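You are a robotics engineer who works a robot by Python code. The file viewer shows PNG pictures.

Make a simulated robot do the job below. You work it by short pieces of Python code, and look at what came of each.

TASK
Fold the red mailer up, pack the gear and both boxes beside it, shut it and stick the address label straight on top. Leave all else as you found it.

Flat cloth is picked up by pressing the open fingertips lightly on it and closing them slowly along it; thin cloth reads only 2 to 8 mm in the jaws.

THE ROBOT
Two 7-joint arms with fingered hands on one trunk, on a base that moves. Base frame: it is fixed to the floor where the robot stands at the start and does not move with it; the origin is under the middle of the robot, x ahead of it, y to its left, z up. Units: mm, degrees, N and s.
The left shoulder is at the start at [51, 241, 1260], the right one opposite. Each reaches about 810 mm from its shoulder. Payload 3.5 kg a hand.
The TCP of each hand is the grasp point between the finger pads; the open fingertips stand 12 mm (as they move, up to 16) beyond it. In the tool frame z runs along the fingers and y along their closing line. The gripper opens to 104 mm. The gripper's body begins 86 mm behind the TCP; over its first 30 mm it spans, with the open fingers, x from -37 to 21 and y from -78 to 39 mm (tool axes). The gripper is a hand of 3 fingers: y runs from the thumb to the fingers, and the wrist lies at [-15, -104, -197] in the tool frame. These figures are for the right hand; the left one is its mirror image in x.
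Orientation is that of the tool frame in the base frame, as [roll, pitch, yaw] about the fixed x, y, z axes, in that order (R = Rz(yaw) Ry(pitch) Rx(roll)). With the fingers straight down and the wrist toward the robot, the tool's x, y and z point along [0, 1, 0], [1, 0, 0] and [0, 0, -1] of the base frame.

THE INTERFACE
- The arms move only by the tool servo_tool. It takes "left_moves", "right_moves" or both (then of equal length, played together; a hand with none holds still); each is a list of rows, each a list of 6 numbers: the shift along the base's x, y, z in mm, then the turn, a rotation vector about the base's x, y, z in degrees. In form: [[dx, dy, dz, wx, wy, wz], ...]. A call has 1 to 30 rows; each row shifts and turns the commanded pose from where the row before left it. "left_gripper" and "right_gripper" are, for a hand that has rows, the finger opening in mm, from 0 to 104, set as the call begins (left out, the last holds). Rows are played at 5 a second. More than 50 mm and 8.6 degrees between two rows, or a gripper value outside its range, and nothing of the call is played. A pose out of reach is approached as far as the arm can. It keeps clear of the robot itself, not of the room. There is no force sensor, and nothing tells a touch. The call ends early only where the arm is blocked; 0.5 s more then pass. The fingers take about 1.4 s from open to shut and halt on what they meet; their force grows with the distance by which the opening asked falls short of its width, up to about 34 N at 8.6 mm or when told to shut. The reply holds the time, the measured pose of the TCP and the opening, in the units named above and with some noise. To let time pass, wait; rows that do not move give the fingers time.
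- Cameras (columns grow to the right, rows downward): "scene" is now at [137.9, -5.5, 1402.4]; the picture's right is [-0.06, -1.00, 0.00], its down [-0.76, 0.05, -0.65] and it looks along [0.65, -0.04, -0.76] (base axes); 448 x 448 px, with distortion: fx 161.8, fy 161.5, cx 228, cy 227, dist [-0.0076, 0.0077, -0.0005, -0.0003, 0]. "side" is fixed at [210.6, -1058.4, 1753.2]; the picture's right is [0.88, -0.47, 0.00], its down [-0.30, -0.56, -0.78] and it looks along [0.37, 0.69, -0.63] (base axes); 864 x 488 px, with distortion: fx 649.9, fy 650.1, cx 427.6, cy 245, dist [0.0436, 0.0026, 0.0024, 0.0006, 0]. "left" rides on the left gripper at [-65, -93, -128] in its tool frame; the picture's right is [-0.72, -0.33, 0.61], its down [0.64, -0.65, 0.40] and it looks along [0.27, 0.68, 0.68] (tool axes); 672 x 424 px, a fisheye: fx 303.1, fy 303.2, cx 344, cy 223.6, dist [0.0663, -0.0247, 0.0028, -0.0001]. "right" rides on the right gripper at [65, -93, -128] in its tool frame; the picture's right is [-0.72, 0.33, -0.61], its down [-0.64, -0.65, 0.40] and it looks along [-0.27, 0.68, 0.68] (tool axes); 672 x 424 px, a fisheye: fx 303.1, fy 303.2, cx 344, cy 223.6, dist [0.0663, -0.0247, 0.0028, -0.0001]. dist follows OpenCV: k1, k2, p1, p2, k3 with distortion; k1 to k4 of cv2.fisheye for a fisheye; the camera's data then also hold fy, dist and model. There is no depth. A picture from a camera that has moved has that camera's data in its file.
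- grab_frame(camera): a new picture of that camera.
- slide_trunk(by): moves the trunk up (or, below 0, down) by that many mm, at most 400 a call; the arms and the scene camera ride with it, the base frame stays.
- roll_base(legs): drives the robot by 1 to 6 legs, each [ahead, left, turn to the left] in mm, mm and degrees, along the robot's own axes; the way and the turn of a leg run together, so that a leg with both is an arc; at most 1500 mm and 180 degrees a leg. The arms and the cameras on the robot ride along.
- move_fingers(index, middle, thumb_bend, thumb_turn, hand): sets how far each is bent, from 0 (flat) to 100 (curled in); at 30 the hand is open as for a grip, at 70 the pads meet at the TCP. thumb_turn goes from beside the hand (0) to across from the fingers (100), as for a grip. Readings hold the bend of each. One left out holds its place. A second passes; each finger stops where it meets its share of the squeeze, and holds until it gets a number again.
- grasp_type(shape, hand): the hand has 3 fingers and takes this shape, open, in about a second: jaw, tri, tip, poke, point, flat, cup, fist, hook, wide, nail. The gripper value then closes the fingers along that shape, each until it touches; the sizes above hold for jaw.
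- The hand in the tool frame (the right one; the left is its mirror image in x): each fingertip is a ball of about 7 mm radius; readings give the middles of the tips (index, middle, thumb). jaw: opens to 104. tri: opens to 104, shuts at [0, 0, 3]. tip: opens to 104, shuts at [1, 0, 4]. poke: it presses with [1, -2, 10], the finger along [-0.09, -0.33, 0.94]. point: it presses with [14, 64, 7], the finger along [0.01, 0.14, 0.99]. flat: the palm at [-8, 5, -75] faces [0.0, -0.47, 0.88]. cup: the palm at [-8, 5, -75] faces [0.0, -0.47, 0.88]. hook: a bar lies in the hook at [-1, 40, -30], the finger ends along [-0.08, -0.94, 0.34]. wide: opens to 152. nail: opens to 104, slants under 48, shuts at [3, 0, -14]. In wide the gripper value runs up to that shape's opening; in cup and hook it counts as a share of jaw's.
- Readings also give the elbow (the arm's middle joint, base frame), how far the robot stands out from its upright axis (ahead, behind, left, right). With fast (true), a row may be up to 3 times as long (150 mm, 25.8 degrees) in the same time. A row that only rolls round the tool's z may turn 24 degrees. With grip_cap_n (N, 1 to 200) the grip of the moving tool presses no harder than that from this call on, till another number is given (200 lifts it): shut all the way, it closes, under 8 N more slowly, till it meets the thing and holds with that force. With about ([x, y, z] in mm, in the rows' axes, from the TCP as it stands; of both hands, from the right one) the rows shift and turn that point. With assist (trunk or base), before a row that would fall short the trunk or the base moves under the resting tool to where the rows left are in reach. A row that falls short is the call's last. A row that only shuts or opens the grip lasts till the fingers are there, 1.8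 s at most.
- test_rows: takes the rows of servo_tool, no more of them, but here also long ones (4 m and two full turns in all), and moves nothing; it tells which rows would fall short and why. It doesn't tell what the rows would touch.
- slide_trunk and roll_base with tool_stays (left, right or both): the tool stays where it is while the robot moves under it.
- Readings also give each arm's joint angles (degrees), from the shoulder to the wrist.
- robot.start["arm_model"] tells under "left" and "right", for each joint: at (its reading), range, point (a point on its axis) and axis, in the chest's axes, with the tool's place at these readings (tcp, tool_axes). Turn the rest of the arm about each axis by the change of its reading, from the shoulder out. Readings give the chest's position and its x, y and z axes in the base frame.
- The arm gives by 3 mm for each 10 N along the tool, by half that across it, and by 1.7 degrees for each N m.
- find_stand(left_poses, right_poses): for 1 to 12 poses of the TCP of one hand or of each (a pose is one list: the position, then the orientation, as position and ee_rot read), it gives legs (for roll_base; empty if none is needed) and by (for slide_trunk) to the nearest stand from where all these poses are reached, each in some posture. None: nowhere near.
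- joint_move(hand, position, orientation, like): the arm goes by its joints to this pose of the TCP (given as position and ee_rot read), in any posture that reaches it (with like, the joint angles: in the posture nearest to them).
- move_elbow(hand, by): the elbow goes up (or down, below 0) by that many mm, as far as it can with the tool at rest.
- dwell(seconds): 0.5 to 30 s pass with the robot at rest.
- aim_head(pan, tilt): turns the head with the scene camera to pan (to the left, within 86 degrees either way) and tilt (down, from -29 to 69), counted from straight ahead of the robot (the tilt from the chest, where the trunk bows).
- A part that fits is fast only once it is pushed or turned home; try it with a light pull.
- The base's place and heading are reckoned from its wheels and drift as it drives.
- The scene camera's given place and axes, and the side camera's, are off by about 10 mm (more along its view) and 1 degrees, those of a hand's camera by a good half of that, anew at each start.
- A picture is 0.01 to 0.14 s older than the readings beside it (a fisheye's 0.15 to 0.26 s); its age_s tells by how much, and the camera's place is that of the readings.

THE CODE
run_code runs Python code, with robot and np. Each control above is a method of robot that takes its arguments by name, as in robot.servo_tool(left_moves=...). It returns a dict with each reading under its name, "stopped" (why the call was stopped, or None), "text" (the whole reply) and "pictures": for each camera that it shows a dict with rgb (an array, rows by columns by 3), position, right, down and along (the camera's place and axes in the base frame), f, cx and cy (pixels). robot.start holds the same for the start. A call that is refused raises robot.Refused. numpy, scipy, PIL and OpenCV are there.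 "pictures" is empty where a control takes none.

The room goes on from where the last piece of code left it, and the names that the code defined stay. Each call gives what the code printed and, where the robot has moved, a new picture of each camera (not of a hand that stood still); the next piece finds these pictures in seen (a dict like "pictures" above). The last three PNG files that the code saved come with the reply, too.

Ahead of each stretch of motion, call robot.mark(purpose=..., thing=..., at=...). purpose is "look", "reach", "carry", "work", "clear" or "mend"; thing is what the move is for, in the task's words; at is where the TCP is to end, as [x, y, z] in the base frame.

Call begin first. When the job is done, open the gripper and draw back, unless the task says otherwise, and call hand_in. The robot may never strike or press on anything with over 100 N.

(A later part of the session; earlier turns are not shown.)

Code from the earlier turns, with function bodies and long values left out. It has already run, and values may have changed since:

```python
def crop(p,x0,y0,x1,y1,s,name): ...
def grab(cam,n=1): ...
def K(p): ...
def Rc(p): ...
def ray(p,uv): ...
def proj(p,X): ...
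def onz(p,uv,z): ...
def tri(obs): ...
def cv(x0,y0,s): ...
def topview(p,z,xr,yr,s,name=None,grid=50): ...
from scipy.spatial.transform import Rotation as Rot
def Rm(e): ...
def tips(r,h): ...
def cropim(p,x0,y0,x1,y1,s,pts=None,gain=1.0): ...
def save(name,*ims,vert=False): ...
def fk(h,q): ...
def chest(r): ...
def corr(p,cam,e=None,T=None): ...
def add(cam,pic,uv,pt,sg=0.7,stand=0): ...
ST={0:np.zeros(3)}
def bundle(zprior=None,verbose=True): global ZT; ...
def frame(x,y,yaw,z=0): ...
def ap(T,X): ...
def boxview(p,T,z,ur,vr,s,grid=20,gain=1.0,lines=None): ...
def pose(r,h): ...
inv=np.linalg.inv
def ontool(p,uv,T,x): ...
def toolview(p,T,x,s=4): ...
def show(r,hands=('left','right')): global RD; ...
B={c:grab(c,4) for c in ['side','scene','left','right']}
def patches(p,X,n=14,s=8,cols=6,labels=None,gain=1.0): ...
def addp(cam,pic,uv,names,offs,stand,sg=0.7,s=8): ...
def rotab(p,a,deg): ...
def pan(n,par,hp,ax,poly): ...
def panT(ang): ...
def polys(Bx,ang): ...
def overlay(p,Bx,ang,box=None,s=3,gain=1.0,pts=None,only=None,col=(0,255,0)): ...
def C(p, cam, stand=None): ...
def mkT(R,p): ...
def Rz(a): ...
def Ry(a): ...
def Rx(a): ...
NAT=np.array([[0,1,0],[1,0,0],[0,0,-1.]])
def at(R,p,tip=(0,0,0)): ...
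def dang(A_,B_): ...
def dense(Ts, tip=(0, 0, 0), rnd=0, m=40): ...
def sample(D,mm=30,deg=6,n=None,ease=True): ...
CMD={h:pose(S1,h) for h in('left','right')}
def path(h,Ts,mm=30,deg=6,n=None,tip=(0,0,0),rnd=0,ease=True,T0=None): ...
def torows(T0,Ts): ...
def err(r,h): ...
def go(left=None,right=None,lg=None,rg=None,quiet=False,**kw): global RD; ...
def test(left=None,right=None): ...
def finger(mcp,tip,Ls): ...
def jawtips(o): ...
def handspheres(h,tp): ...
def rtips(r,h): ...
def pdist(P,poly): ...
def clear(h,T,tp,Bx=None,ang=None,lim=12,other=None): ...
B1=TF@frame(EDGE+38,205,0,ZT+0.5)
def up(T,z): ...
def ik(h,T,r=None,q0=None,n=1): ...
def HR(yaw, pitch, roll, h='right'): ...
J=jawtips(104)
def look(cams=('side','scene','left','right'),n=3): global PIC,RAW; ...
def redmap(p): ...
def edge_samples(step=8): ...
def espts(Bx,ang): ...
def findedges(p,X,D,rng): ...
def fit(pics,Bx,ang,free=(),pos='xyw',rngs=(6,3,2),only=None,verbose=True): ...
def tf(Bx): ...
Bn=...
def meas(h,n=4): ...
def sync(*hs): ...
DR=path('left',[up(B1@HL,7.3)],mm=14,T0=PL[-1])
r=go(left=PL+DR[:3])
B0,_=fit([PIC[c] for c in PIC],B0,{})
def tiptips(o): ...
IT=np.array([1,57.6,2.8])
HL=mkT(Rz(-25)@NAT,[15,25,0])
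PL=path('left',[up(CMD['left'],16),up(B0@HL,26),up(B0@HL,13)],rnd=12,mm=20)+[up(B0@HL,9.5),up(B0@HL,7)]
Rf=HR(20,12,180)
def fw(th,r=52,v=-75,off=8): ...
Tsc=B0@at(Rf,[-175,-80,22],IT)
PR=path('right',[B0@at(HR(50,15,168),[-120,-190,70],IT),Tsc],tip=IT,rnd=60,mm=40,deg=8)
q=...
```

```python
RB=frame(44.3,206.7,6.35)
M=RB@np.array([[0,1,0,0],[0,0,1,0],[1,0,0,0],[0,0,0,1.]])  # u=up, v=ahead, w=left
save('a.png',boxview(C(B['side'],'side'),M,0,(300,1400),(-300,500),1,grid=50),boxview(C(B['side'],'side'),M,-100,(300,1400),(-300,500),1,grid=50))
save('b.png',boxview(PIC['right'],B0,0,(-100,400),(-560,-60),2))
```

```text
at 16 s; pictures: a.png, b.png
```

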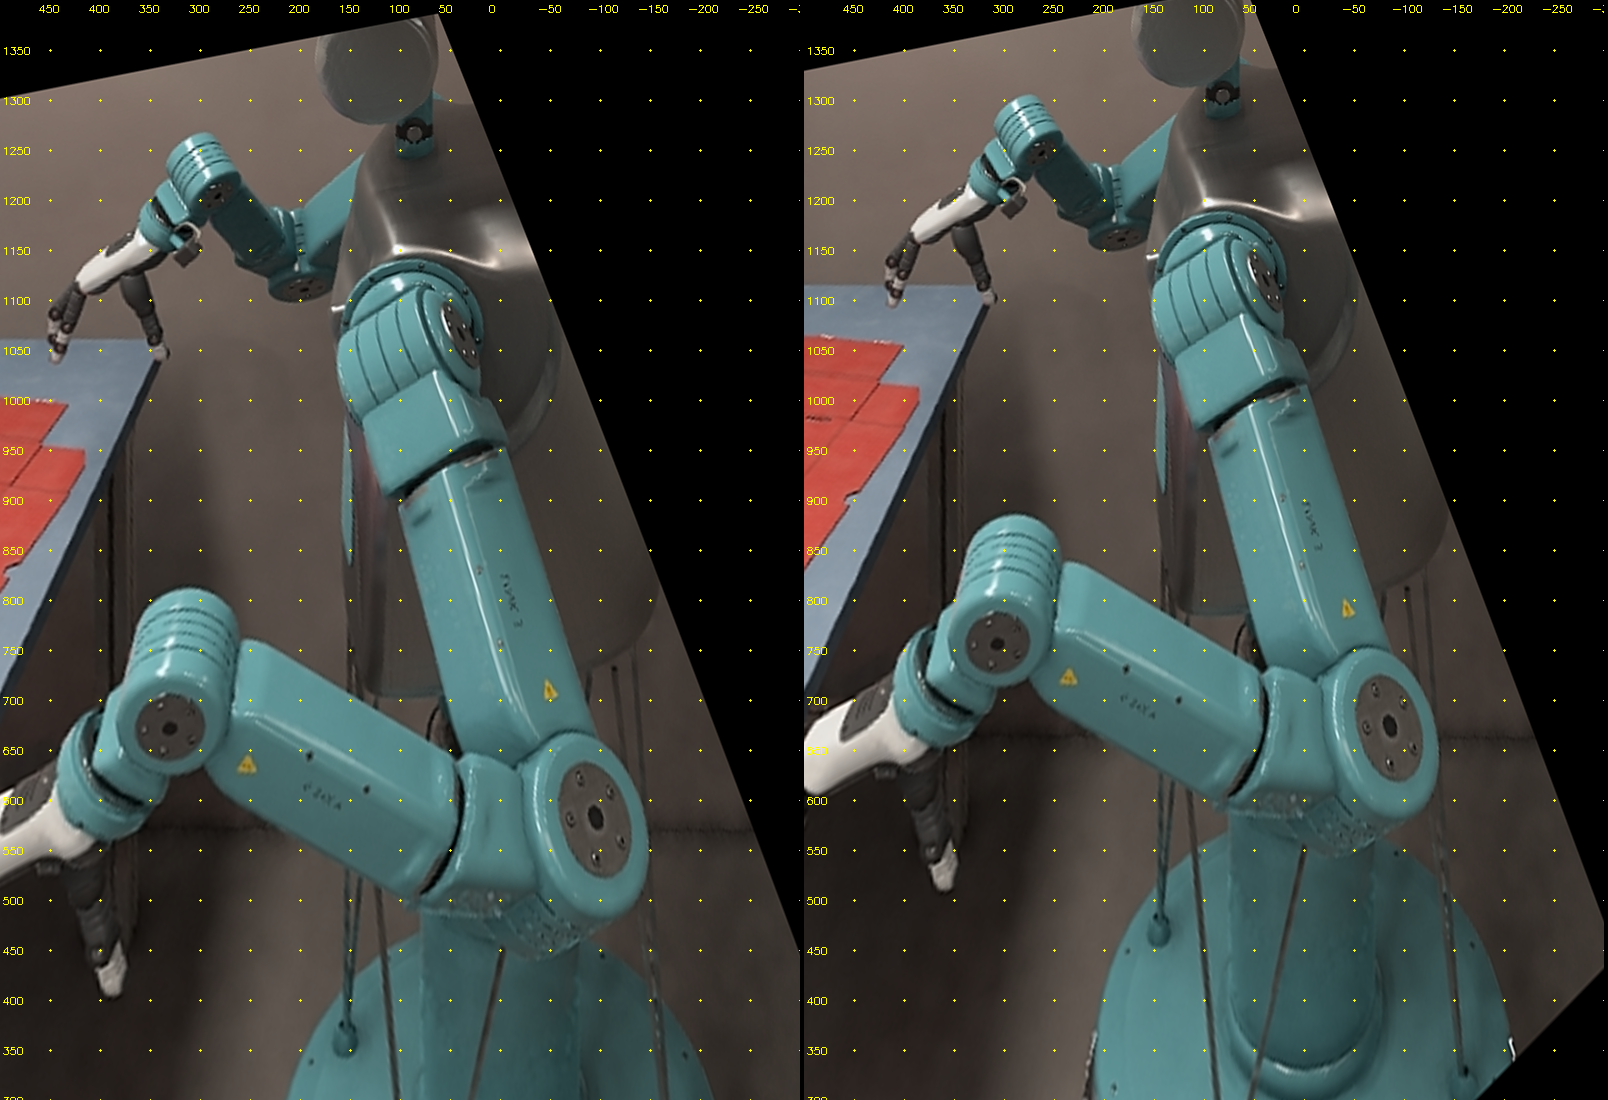

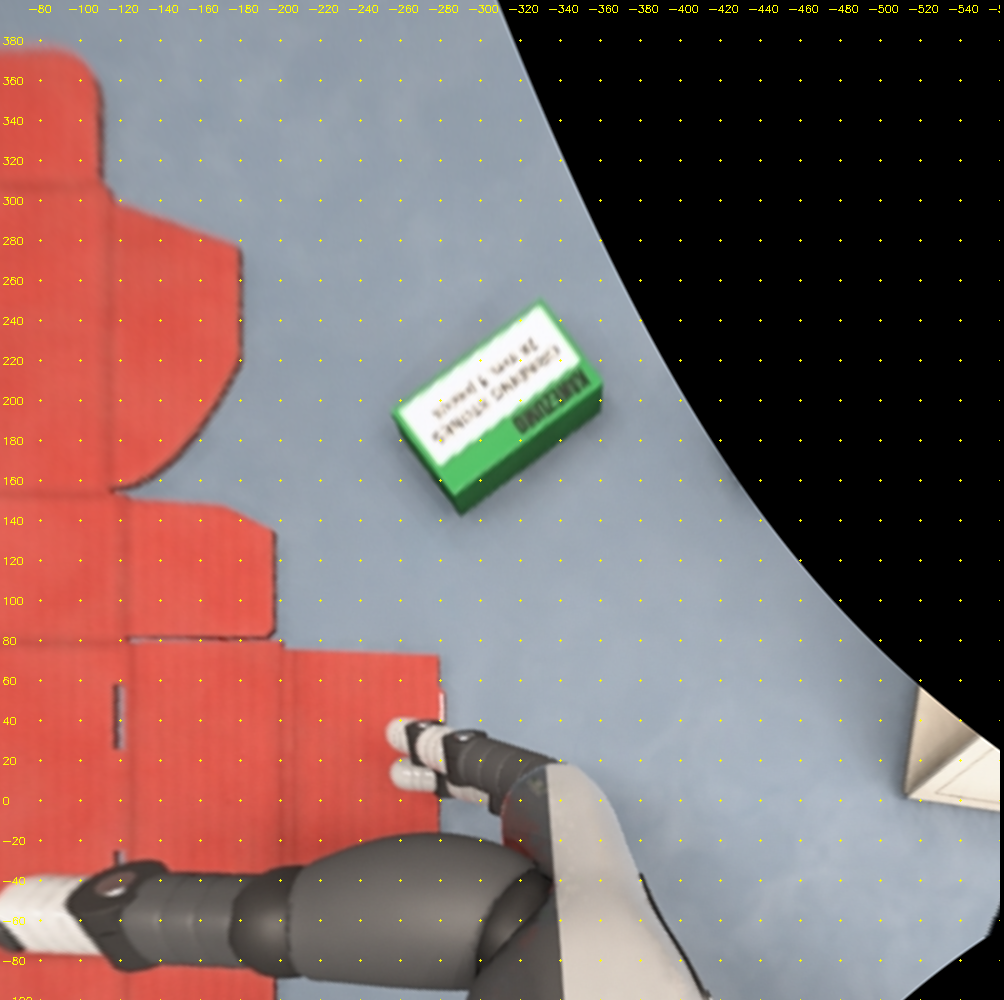

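```python
def fake(D,dz=0,side=0,turn=0,Bx=None):
    Bx=B0 if Bx is None else Bx
    Mb=Bx@frame(-D,side,turn); Mb[2,3]=0; z=1172+dz; X=57-dz*24/90; tilt=8.95-dz*3.95/90
    Tc=Mb@mkT(Ry(tilt),[X,0,z]); r=dict(RD); r['chest position']=Tc[:3,3]; r['chest axes']=Tc[:3,:3].T; return r
IJ=J[0]; TT=np.array([0,-20,-8.])
for D,dz in ((484,0),(484,-70),(460,0),(460,-70)):
    r=fake(D,dz); print('D',D,dz)
    for nm_,h,T in [('lid75',"right",B0@at(HR(75,14,186),[180,-165,8],IJ)),('lid60',"right",B0@at(HR(60,14,186),[172,-158,8],IJ)),
       ('front30','right',B0@at(HR(30,80,0),[-160,-70,8],TT)),('front50','right',B0@at(HR(50,80,0),[-160,-70,8],TT)),
       ('sideR','right',B0@at(HR(80,80,0),[0,-290,8],TT)),('sideL','left',B0@at(HR(80,80,0,'left'),[0,290,8],TT))]:
        q,e,pts=ik(h,T,r,q0=[60,10,3,50,40,-85,68] if 'lid' in nm_ else ([20,30,30,110,30,-90,-50] if h=='right' else [20,30,-30,110,-30,-90,50]))
        print('  ',nm_,q.round(),round(e,1),'elb',ap(inv(B0),pts[3]).round(),'wr',ap(inv(B0),pts[5]).round())
```

```text
D 484 0
   lid75 [ 66.   6.   6.  37.  37. -93. 102.] 0.0 elb [-141. -274.  225.] wr [ 136. -314.  216.]
   lid60 [ 52.  -1.  12.  64.  29. -94. 120.] 0.0 elb [-180. -242.  165.] wr [  91. -290.  216.]
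   front30 [-18. -11. -20. 138.  -1. -71. -24.] 0.0 elb [-516. -174.   91.] wr [-253. -141.  180.]
   front50 [-10.  -3. -16. 136.  20. -80. -35.] 0.0 elb [-476. -218.   72.] wr [-223. -169.  180.]
   sideR [  33.   15.   15.   83.   57. -108.  -80.] 0.0 elb [-264. -323.  112.] wr [  -5. -407.  180.]
   sideL [  32.   22.    6.   83.   66. -102.  -76.] 0.0 elb [-274.  355.  119.] wr [ -5. 407. 180.]
D 484 -70
   lid75 [  66.    4.    9.   58.   36. -107.  112.] 0.0 elb [-129. -267.  140.] wr [ 136. -314.  216.]
   lid60 [  57.   -3.   14.   77.   27. -108.  126.] 0.0 elb [-157. -231.  100.] wr [  91. -290.  216.]
   front30 [-10. -23. -25. 144. -13. -88. -29.] 28.8 elb [-466. -112.   32.] wr [-226. -121.  174.]
   front50 [  -2.  -23.  -11.  144.   11. -104.  -46.] 17.7 elb [-429. -118.   21.] wr [-201. -166.  175.]
   sideR [  37.   18.   14.   95.   65. -115.  -66.] 0.0 elb [-243. -341.   48.] wr [  -5. -407.  180.]
   sideL [  36.   24.    9.   95.   72. -109.  -64.] 0.0 elb [-253.  367.   55.] wr [ -5. 407. 180.]
D 460 0
   lid75 [ 58.   5.   8.  53.  36. -99. 106.] 0.0 elb [-139. -268.  189.] wr [ 136. -314.  216.]
   lid60 [ 47.  -3.  14.  73.  28. -99. 120.] 0.0 elb [-174. -233.  147.] wr [  91. -290.  216.]
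   front30 [-24. -10. -22. 141.  -2. -68. -24.] 0.0 elb [-519. -178.  102.] wr [-253. -141.  180.]
   front50 [-15.  -2. -17. 139.  19. -79. -35.] 0.0 elb [-478. -224.   78.] wr [-223. -169.  180.]
   sideR [  28.   15.   16.   89.   60. -109.  -78.] 0.0 elb [-262. -327.  102.] wr [  -5. -407.  180.]
   sideL [  27.   23.    7.   89.   69. -102.  -74.] 0.0 elb [-273.  361.  111.] wr [ -5. 407. 180.]
D 460 -70
   lid75 [  61.    3.   11.   68.   36. -112.  115.] 0.0 elb [-120. -261.  117.] wr [ 136. -314.  216.]
   lid60 [  53.   -5.   15.   86.   26. -112.  126.] 0.0 elb [-147. -222.   85.] wr [  91. -290.  216.]
   front30 [-15. -23. -30. 144. -19. -85. -28.] 43.1 elb [-467. -109.   41.] wr [-219. -104.  171.]
   front50 [  -4.  -23.  -12.  144.   11. -104.  -46.] 33.5 elb [-415. -117.   22.] wr [-181. -163.  170.]
   sideR [  32.   19.   15.  101.   69. -115.  -64.] 0.0 elb [-240. -347.   40.] wr [  -5. -407.  180.]
   sideL [  31.   25.   10.  101.   74. -109.  -61.] 0.0 elb [-249.  372.   48.] wr [ -5. 407. 180.]
at 16 s; pictures: none, as the robot has not moved
```

```python
TH=np.array([0,-8,2.5])
Rh=HR(25,58,0,'left'); HL=at(Rh,[-8,25,8],TH)
def bw(th,r=105,v=-100,off=8):
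    t=np.radians(th); return np.array([78+r*np.cos(t)+off*np.sin(t),v,-1+r*np.sin(t)-off*np.cos(t)])
for t in (110,125,135): print(t,clear('left',B0@HL,tiptips(4),B0,{'back':t,'lid':5},lim=25))
q,e,pts=ik('left',B0@HL,fake(475)); print(q.round(),e,ap(inv(B0),pts).round())
tg=inv(RB)@B0@frame(-475,0,0); dx,dy=tg[:2,3]; dth=np.degrees(np.arctan2(tg[1,0],tg[0,0])); leg=list((Rz(-dth/2)@[dx,dy,0])[:2])+[dth]; print(leg)
PL=path('left',[up(CMD['left'],14),up(B0@HL,18)],rnd=10,mm=25,deg=8,tip=TH)
for T in PL: print(clear('left',T,tiptips(104),lim=20),clear('left',T,tiptips(60),lim=20),clear('left',T,tiptips(4),lim=20))
```

```text
110 {'table': (1, 'thumb3'), 'floor': (-1, 'thumb3')}
125 {'table': (1, 'thumb3'), 'floor': (-1, 'thumb3'), 'back': (13, 'middle1'), 'lid': (-2, 'middle1')}
135 {'table': (1, 'thumb3'), 'floor': (-1, 'thumb3'), 'back': (6, 'middle1'), 'lid': (-15, 'palm'), 'tuck': (14, 'wrist'), 'dustL': (18, 'flange')}
[ 28.  30. -62. 117. -23. -50.  58.] 0.00332585443748152 [[-398.  173.  366.]
 [-398.  240.  366.]
 [-373.  285.  291.]
 [-297.  368.  110.]
 [-247.  290.   99.]
 [-172.  118.  126.]
 [-125.   96.  107.]]
[np.float64(178.79427101447035), np.float64(-27.103924302805936), np.float64(8.892004279081158)]
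{'table': (11, 'thumb3')} {'table': (11, 'thumb3')} {'table': (12, 'thumb3')}
{'table': (9, 'thumb3')} {'table': (11, 'thumb3')} {'table': (14, 'thumb3')}
{'table': (5, 'thumb3')} {'table': (10, 'thumb3')} {'table': (15, 'thumb3')}
{'table': (1, 'thumb3')} {'table': (8, 'thumb3')} {'table': (17, 'thumb3')}
{'table': (-2, 'thumb3')} {'table': (7, 'thumb3')} {'table': (18, 'thumb3')}
{'table': (-5, 'thumb3')} {'table': (5, 'thumb3')} {'table': (19, 'thumb3')}
{'table': (-7, 'thumb3')} {'table': (5, 'thumb3')} {'table': (19, 'thumb3')}
at 16 s; pictures: none, as the robot has not moved
```

```python
Rh=HR(25,54,0,'left'); HL=at(Rh,[-20,20,8],TH)
print([clear('left',B0@HL,tiptips(4),B0,{'back':t,'lid':5},lim=25) for t in (125,135)])
robot.mark(purpose='reach',thing='red mailer',at=[float(x) for x in (B0@HL)[:3,3].round()])
PL=path('left',[up(CMD['left'],20),up(B0@HL,26)],rnd=10,mm=20,deg=7,tip=TH)
r=go(left=PL,lg=3)
r=robot.roll_base(legs=[[179,-27,8.9]],tool_stays='left'); show(r); print(r['left_fingertips'],r['stands out'],r['chest axes'])
```

```text
[{'table': (1, 'thumb3'), 'floor': (-1, 'thumb3'), 'lid': (12, 'middle1')}, {'table': (1, 'thumb3'), 'floor': (-1, 'thumb3'), 'back': (20, 'middle1'), 'lid': (-11, 'middle1')}]
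t 17.7 stopped None base [44.3, 206.7, 6.3] chest [101.3, 213.2, 1172.2]
  left [664.2, 349.1, 845.7] [144.3, -0.1, 80.3] open 45.7 tip bend [55.0, 93.0, 49.0, 100.0] q [41.5, 23.4, -52.1, 92.6, -13.9, -39.2, 56.5] elb [249.8, 572.5, 936.9]
  err left [ 0.5 -2.5  1.8] [0.1 0.3 0.1]
  err right [0. 0. 0.] [0. 0. 0.]
t 22.4 stopped None base [221.8, 209.4, 15.2] chest [273.3, 227.1, 1171.7]
  left [659.4, 347.8, 843.4] [144.0, -0.1, 80.2] open 4.0 tip bend [68.0, 93.0, 69.0, 100.0] q [23.2, 27.9, -58.6, 121.8, -26.8, -50.4, 55.5] elb [279.5, 600.9, 905.6]
  right [931.2, 201.8, 901.2] [-112.6, -27.9, 21.7] open 103.5 jaw bend [30.0, 30.0, 30.0, 97.0] q [62.9, 11.2, 2.6, 47.1, 41.5, -85.0, 68.4] elb [619.6, 11.1, 1016.4]
[[-0.7, 8.3, 4.4], [9.4, -4.7, -47.4], [0.5, -10.0, 3.5]] [727.0, 240.0, 431.0, 405.0] [[0.953, 0.2595, -0.1561], [-0.2627, 0.9649, -0.0001], [0.1506, 0.0411, 0.9877]]
at 22 s; pictures: scene, right, left, side
```

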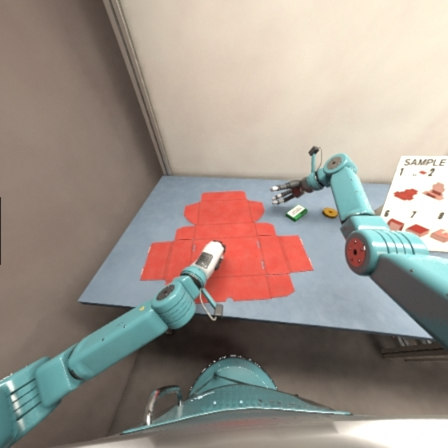

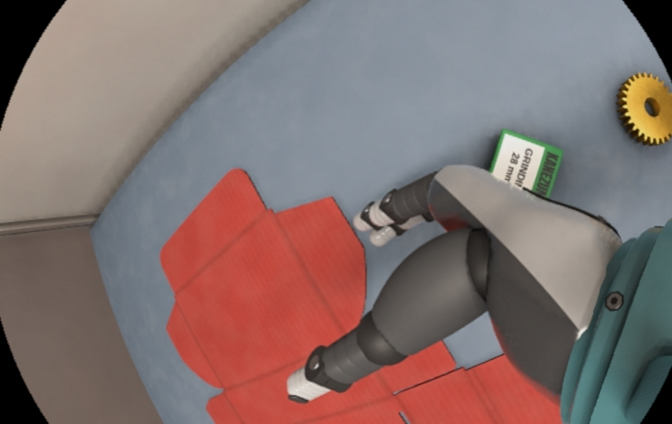

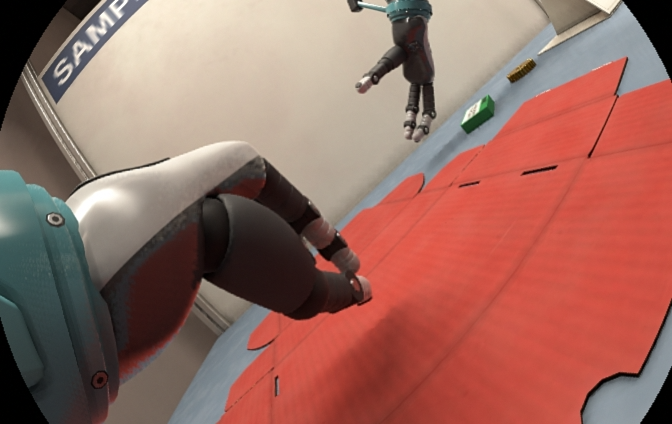

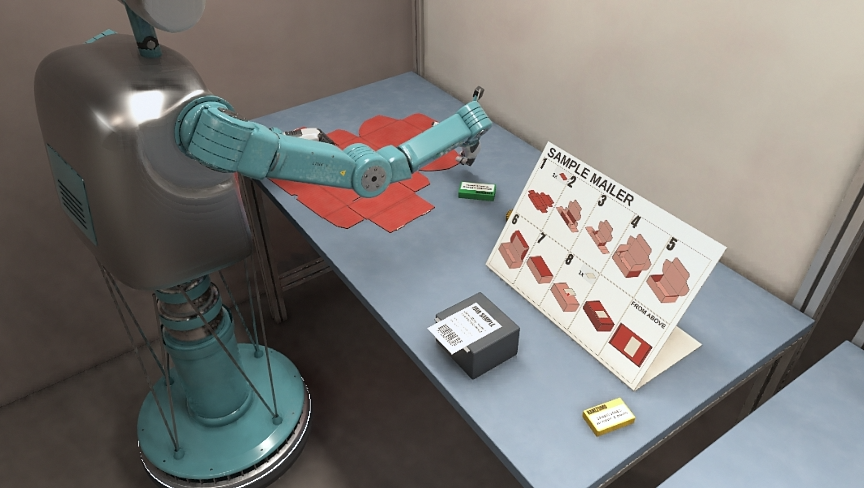

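```python
sync('left','right'); look()
for cams in (['left'],['right'],['scene']):
    Bn,_=fit([PIC[c] for c in cams],B0,{}); print(cams,tf(Bn))
Bn,_=fit([PIC[c] for c in ('left','right','scene')],B0,{},pos='xyzw'); print(tf(Bn))
Bs,_=fit([PIC['side']],B0,{}); print(tf(Bs))
save('a.png',overlay(PIC['right'],Bn,{},box=(150,140,480,424),s=4)); save('b.png',overlay(PIC['left'],Bn,{},box=(200,0,672,424),s=3,pts=tips(RD,'right')))
save('c.png',cropim(PIC['left'],380,60,450,150,10,tips(RD,'right'),1.3),cropim(PIC['left'],500,0,640,90,6,None,1.3))
```

```text
sync left [-4.3 -3.8 -0.5] 0.11
sync right [184.9 116.1  -0.6] 8.9
fit {'x': np.float64(-0.9), 'y': np.float64(0.0), 'w': np.float64(-0.5)} sd [1.1 1.4 0.3] n [136] med 0.45 {}
['left'] (array([717.6, 255. , 803.2]), array([0. , 0. , 7.9]))
fit {'x': np.float64(3.5), 'y': np.float64(-1.1), 'w': np.float64(-0.1)} sd [0.3 0.8 0.2] n [120] med 0.26 {}
['right'] (array([722.2, 254.6, 803.2]), array([0.  , 0.  , 8.38]))
fit {'x': np.float64(-1.6), 'y': np.float64(-1.4), 'w': np.float64(-0.1)} sd [0.5 0.7 0.1] n [239] med 0.21 {}
['scene'] (array([717.2, 253.6, 803.2]), array([0.  , 0.  , 8.32]))
fit {'x': np.float64(2.4), 'y': np.float64(-1.1), 'z': np.float64(0.2), 'w': np.float64(-0.1)} sd [0.3 0.3 0.2 0.1] n [130, 122, 234] med 0.49 {}
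(array([721.1, 254.5, 803.4]), array([0.  , 0.  , 8.34]))
fit {'x': np.float64(-2.9), 'y': np.float64(-1.9), 'w': np.float64(0.1)} sd [0.6 0.7 0.2] n [287] med 0.56 {}
(array([715.9, 252.9, 803.2]), array([0.  , 0.  , 8.53]))
at 22 s; pictures: a.png, b.png, c.png
```

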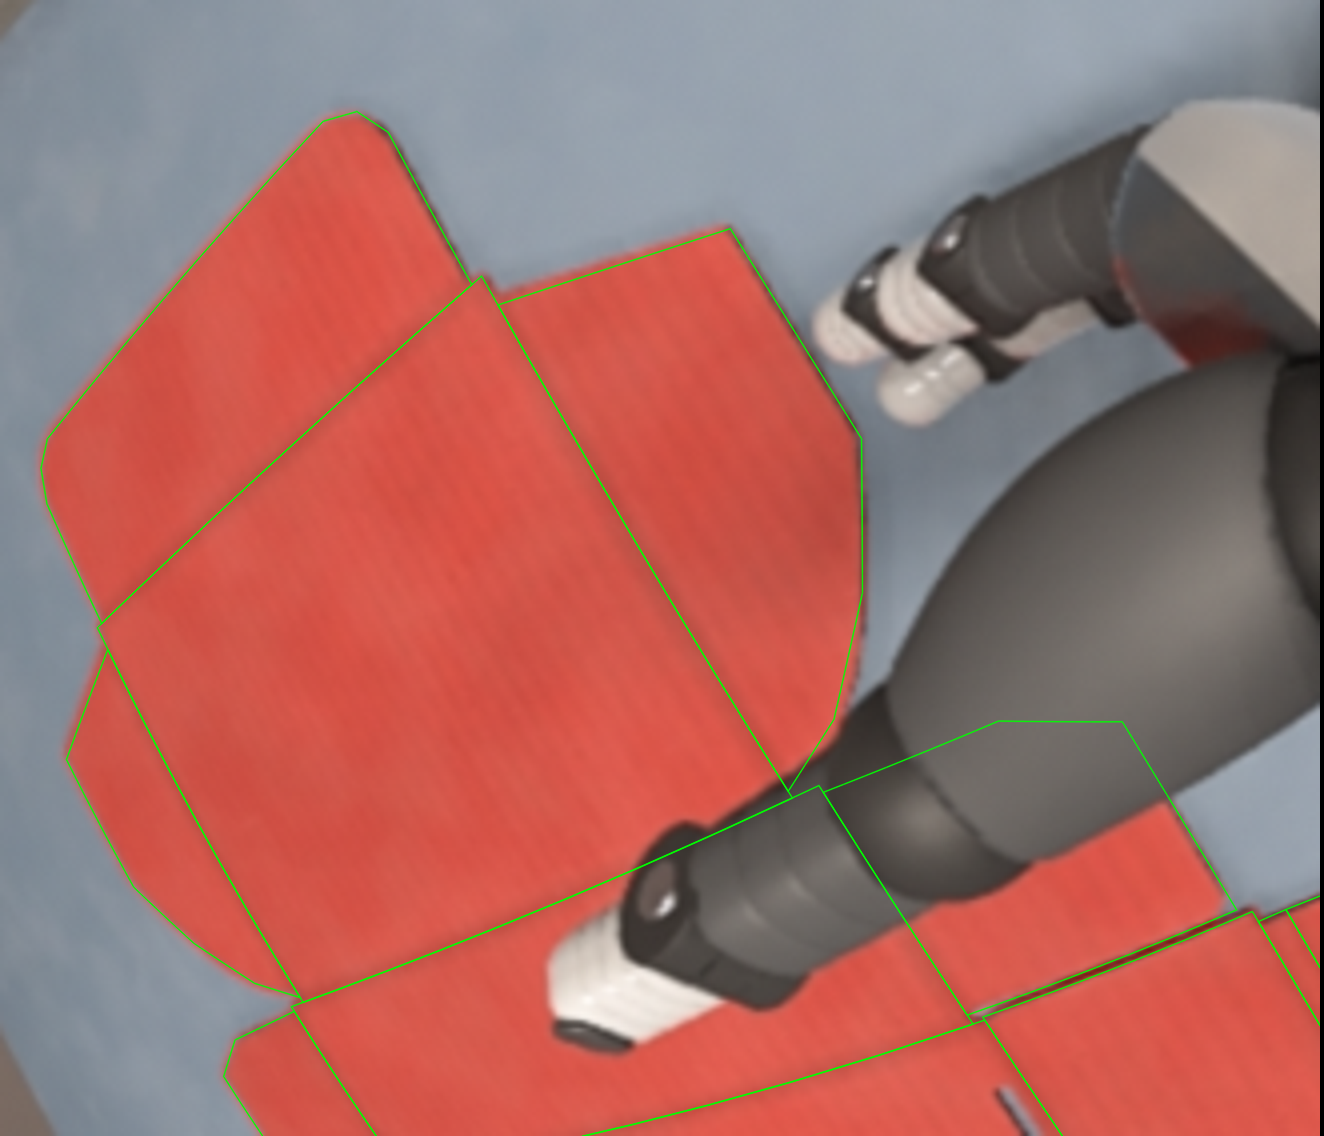

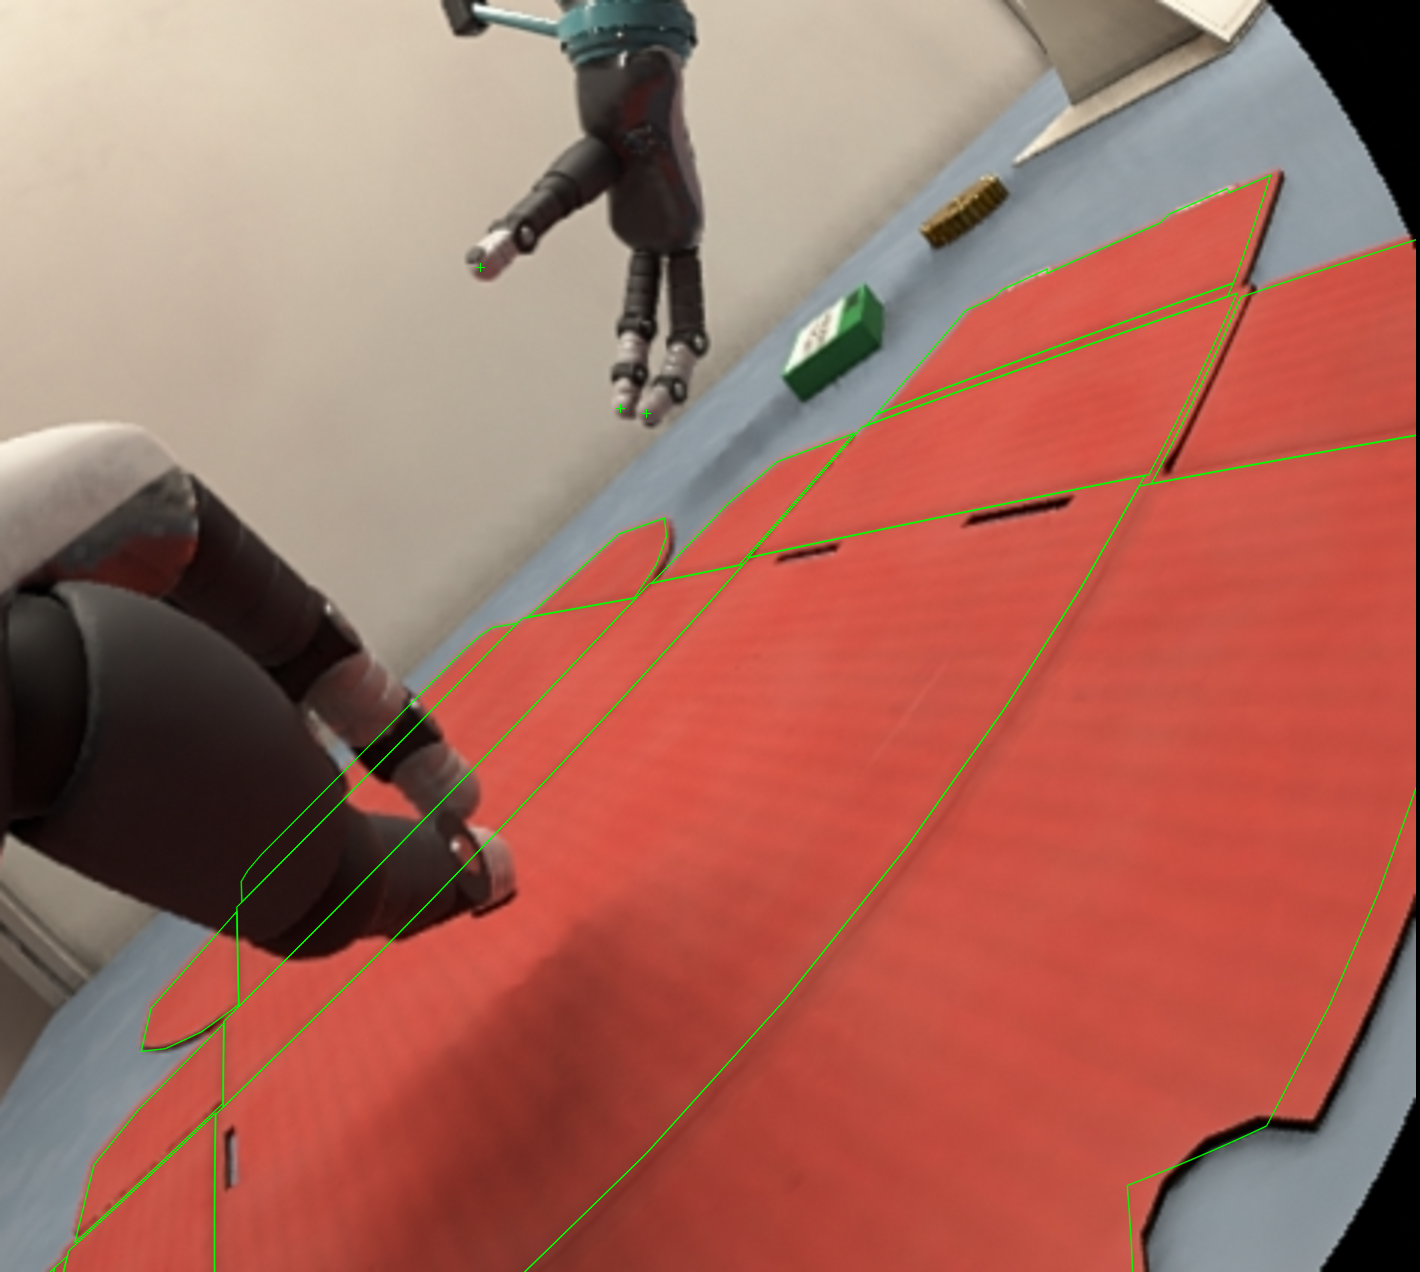

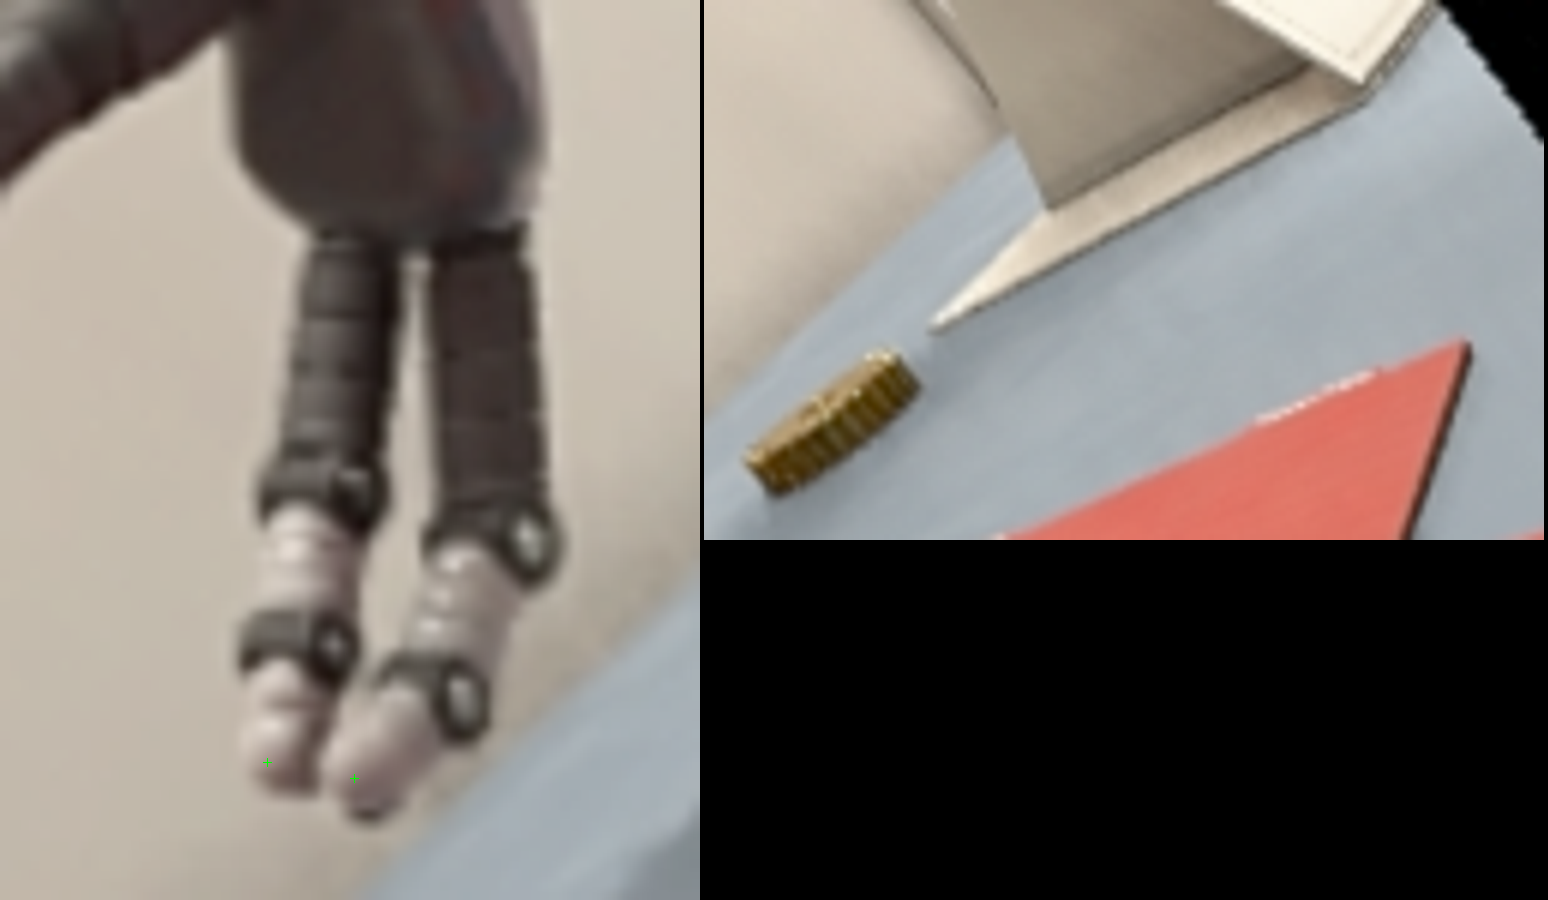

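```python
BR,_=fit([PIC['right']],B0,{},verbose=False); BL,_=fit([PIC['left'],PIC['scene']],B0,{},verbose=False); Bm=Bn.copy(); Bm[:3,3]=(BR[:3,3]+BL[:3,3])/2
Tw=frame(*ST[1])@Bs@inv(Bm); ST[2]=np.array([Tw[0,3],Tw[1,3],np.degrees(np.arctan2(Tw[1,0],Tw[0,0]))]); STAND=2; print(ST[2])
TH=np.array(RD['left_fingertips'][2]); IJ=np.array(RD['right_fingertips'][0]); MJ=np.array(RD['right_fingertips'][1])
HL=at(Rh,[-20,20,0],TH)
PL=path('left',[up(BL@HL,13)],mm=12,tip=TH)+[up(BL@HL,9),up(BL@HL,6),up(BL@HL,4.5)]
Rs=HR(75,14,186); dr=np.array([np.cos(np.radians(70)),np.sin(np.radians(70)),0]); E0=np.array([200,-170,0.])
def sco(s,z,R=None): return BR@at(Rs if R is None else R,E0+dr*s+[0,0,z],IJ)
PR=path('right',[sco(-20,24),sco(-17,11)],mm=15,deg=7,rnd=10,tip=IJ)+[sco(-16,8),sco(-15,6)]
print(len(PL),len(PR),ap(inv(BR)@PR[-1],MJ)); test(PL,PR)
P_,r_,n_=handspheres('right',J); Pb=ap(inv(BR)@PR[-1],P_); m=(Pb[:,1]<-245); print('low over green',(Pb[m,2]-r_[m]).min())
```

```text
[-1.22374231 -4.20651043  0.32305287]
6 10 [ 178.12918088 -178.72164187    6.13390359]
left every row is in reach
left fingertips at the last pose, as now bent (base frame): [[672.0, 347.0, 820.0], [634.0, 364.0, 853.0], [657.0, 351.0, 809.0]]
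right right hand would fall short: row 9 (row 9: the arm is stretched; short by 4.0 mm and 0.0 degrees; the last pose is in reach with the trunk moved by -100.0 mm; with assist the robot looks for a place from which the rows are in reach)
right fingertips at the last pose, as now bent (base frame): [[923.0, 210.0, 810.0], [906.0, 211.0, 810.0], [929.0, 238.0, 923.0]]
low over green 35.14340815129376
at 22 s; pictures: scene, side
```

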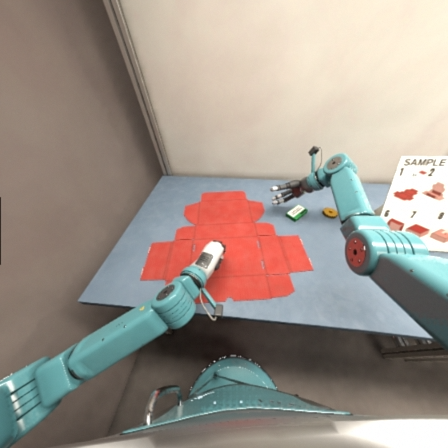

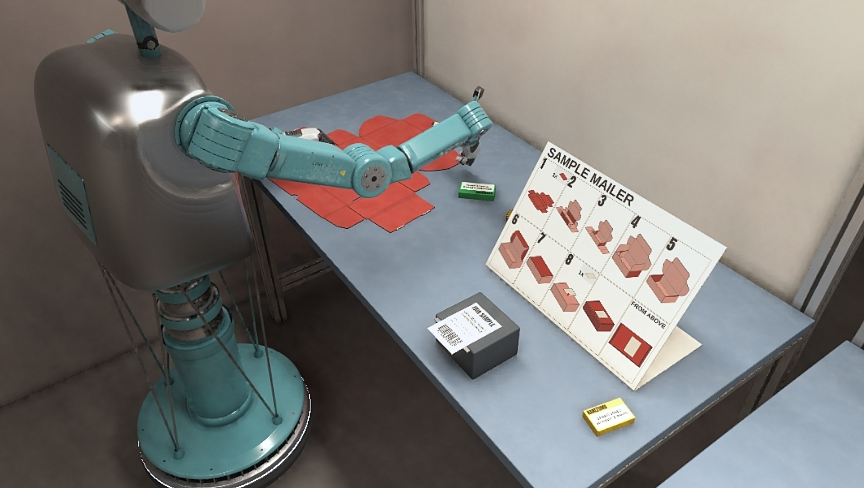

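```python
Rs=HR(64,14,182); dr=np.array([np.cos(np.radians(58)),np.sin(np.radians(58)),0]); E0=np.array([194,-165.5,0.])
PR=path('right',[sco(-20,24),sco(-16,11)],mm=15,deg=7,rnd=10,tip=IJ)+[sco(-15,8),sco(-14,6)]
t_=robot.test_rows(right_moves=torows(CMD['right'],PR+[sco(10,6)]))['text']; print(t_)
if 'every row is in reach' in t_:
    robot.mark(purpose='reach',thing="red mailer's lid",at=[float(x) for x in PR[-1][:3,3].round()])
    r=robot.move_fingers(middle=38,hand='right'); print(r['right_fingertips'])
    r=go(left=PL,right=PR)
    for h,Bx in(('left',BL),('right',BR)): print(r[h+'_fingertips'],ap(inv(Bx),tips(r,h)).round(1))
    look(); save('a.png',cropim(PIC['right'],320,170,440,270,8,tips(r,'right'),1.2)); save('b.png',cropim(PIC['left'],350,100,480,230,8,tips(r,'right'),1.3))
```

```text
every row is in reach
right fingertips at the last pose, as now bent (base frame): [[920.0, 238.0, 810.0], [903.0, 242.0, 809.0], [923.0, 265.0, 924.0]]
[[5.9, 58.0, 3.7], [-10.5, 49.6, 3.5], [0.2, -58.9, 1.8]]
t 25.8 stopped None base [221.9, 209.4, 15.2] chest [273.1, 227.0, 1171.4]
  left [662.9, 348.8, 818.1] [143.9, 0.1, 80.4] open 5.2 tip bend [68.0, 93.0, 68.0, 100.0] q [21.2, 27.2, -57.9, 116.9, -30.4, -45.4, 58.2] elb [271.3, 597.9, 897.5]
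  right [911.1, 227.2, 866.9] [-104.1, 1.8, -11.3] open 102.8 fingers bend [30.0, 38.0, 30.0, 97.0] q [55.5, 9.9, -2.5, 55.7, 45.0, -87.0, 116.6] elb [597.8, 11.6, 982.4]
  err left [-0.3 -0.5  1.7] [-0.1 -0.1  0.3]
  err right [-0.6  0.2  0.4] [-0.1 -0.1  0. ]
[[-0.7, 8.3, 4.4], [9.4, -4.7, -47.4], [0.1, -7.7, 2.3]] [[ -7.   12.1  16.2]
 [-40.1  38.5  50.4]
 [-19.6  18.8   8.5]]
[[5.9, 58.0, 3.7], [-10.5, 49.6, 3.5], [0.2, -58.9, 1.8]] [[ 186.1 -177.2    6.4]
 [ 172.5 -168.4   15.1]
 [ 196.1 -152.4  120.4]]
at 26 s; pictures: scene, right, left, side, a.png, b.png
```

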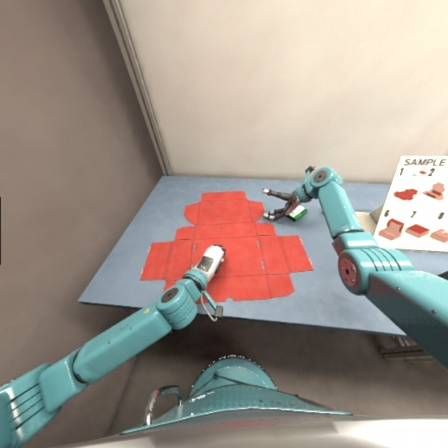

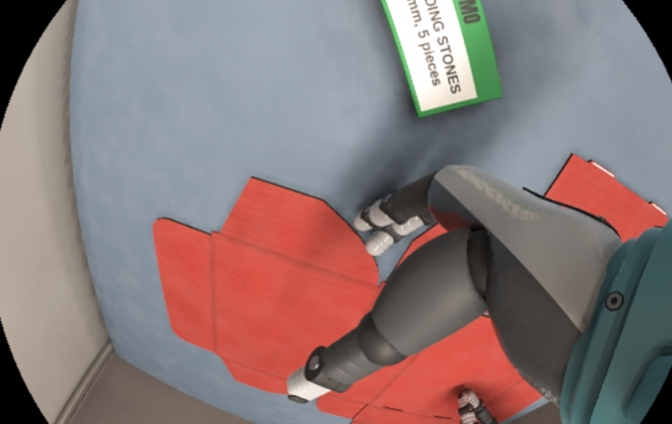

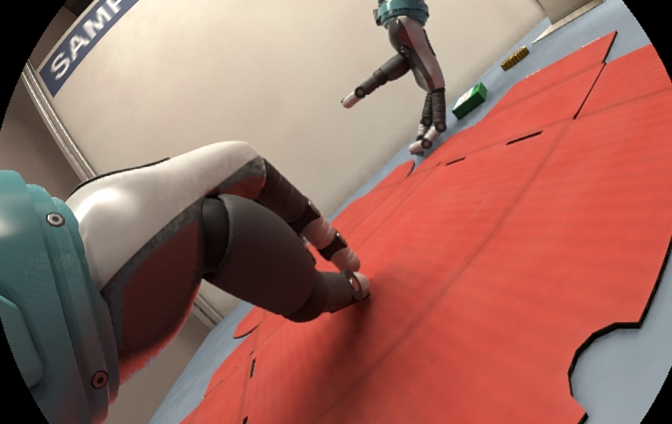

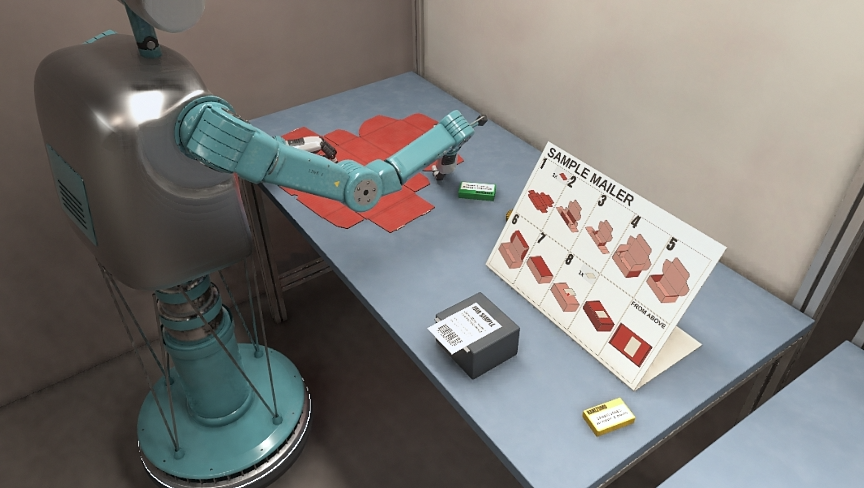

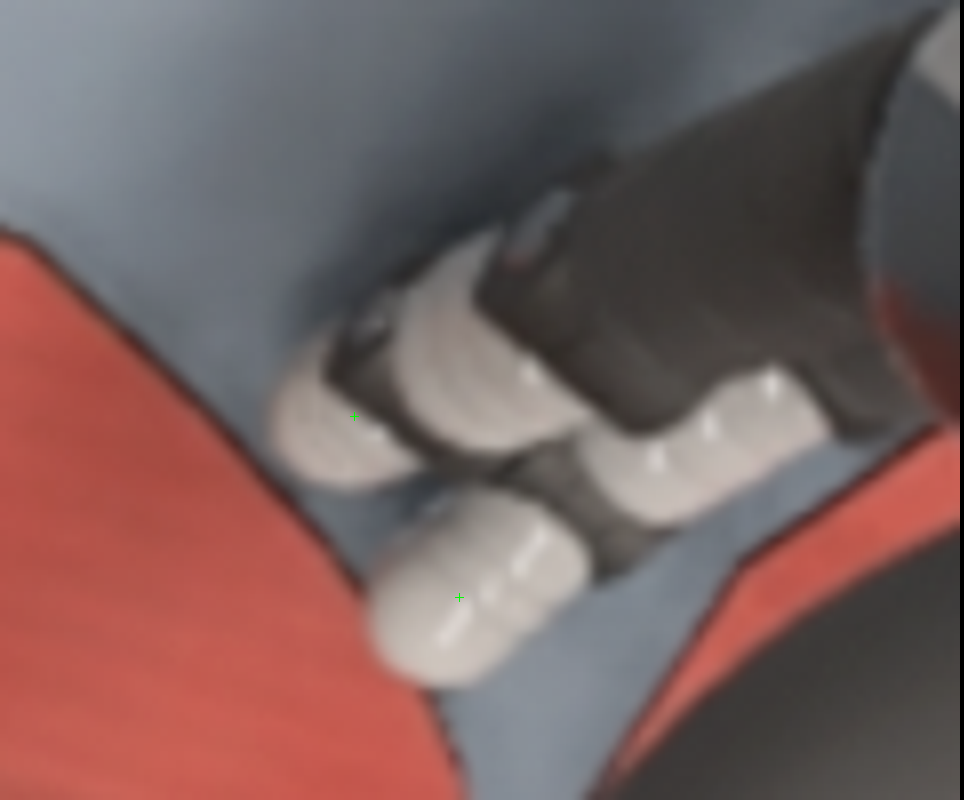

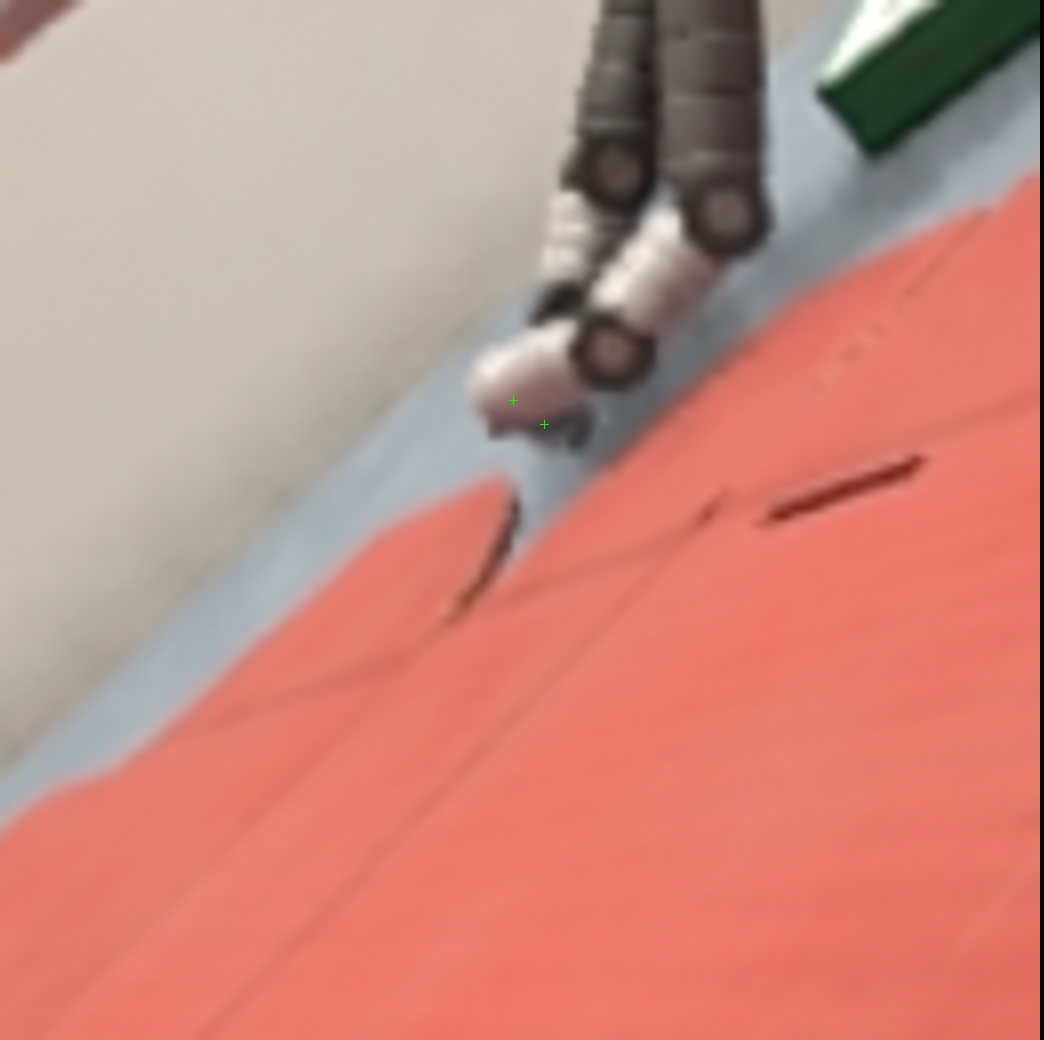

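```python
def rep(h,Bx=None):
    r=RD; Bx=Bx if Bx is not None else (BR if h=='right' else BL); print(' ',h,'tips tool',r[h+'_fingertips'],'box',ap(inv(Bx),tips(r,h)).round(1).tolist())
robot.mark(purpose='work',thing="red mailer's lid",at=[float(x) for x in sco(2,3)[:3,3].round()])
r=go(right=[sco(-12,4.5),sco(-10,3.2),sco(-8,3)]); rep('right')
look(); Bq,_=fit([PIC['right']],BR,{},pos='xyzw')
save('b.png',cropim(PIC['left'],385,120,455,190,10,tips(r,'right'),1.3),cropim(PIC['right'],330,190,410,270,9,tips(r,'right'),1.2))
```

```text
t 26.9 stopped None base [221.9, 209.4, 15.2] chest [273.0, 226.9, 1171.4]
  right [913.8, 232.3, 864.5] [-104.1, 1.8, -11.2] open 101.8 fingers bend [31.0, 38.0, 30.0, 97.0] q [56.2, 9.3, -2.8, 54.1, 44.6, -86.0, 116.3] elb [598.6, 13.1, 985.9]
  err left [-0.9 -1.7  3.9] [-0.  -0.2  0.1]
  err right [ 0.4 -0.5  1. ] [-0.1 -0.1  0.1]
  right tips tool [[6.0, 56.9, 3.7], [-10.5, 49.6, 3.5], [0.2, -58.9, 1.8]] box [[190.3, -172.8, 5.1], [176.5, -164.2, 12.7], [200.0, -148.2, 118.0]]
fit {'x': np.float64(-0.1), 'y': np.float64(1.5), 'z': np.float64(0.0), 'w': np.float64(-0.2)} sd [0.3 0.3 0.3 0.1] n [147] med 0.29 {}
at 27 s; pictures: scene, right, side, b.png
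```

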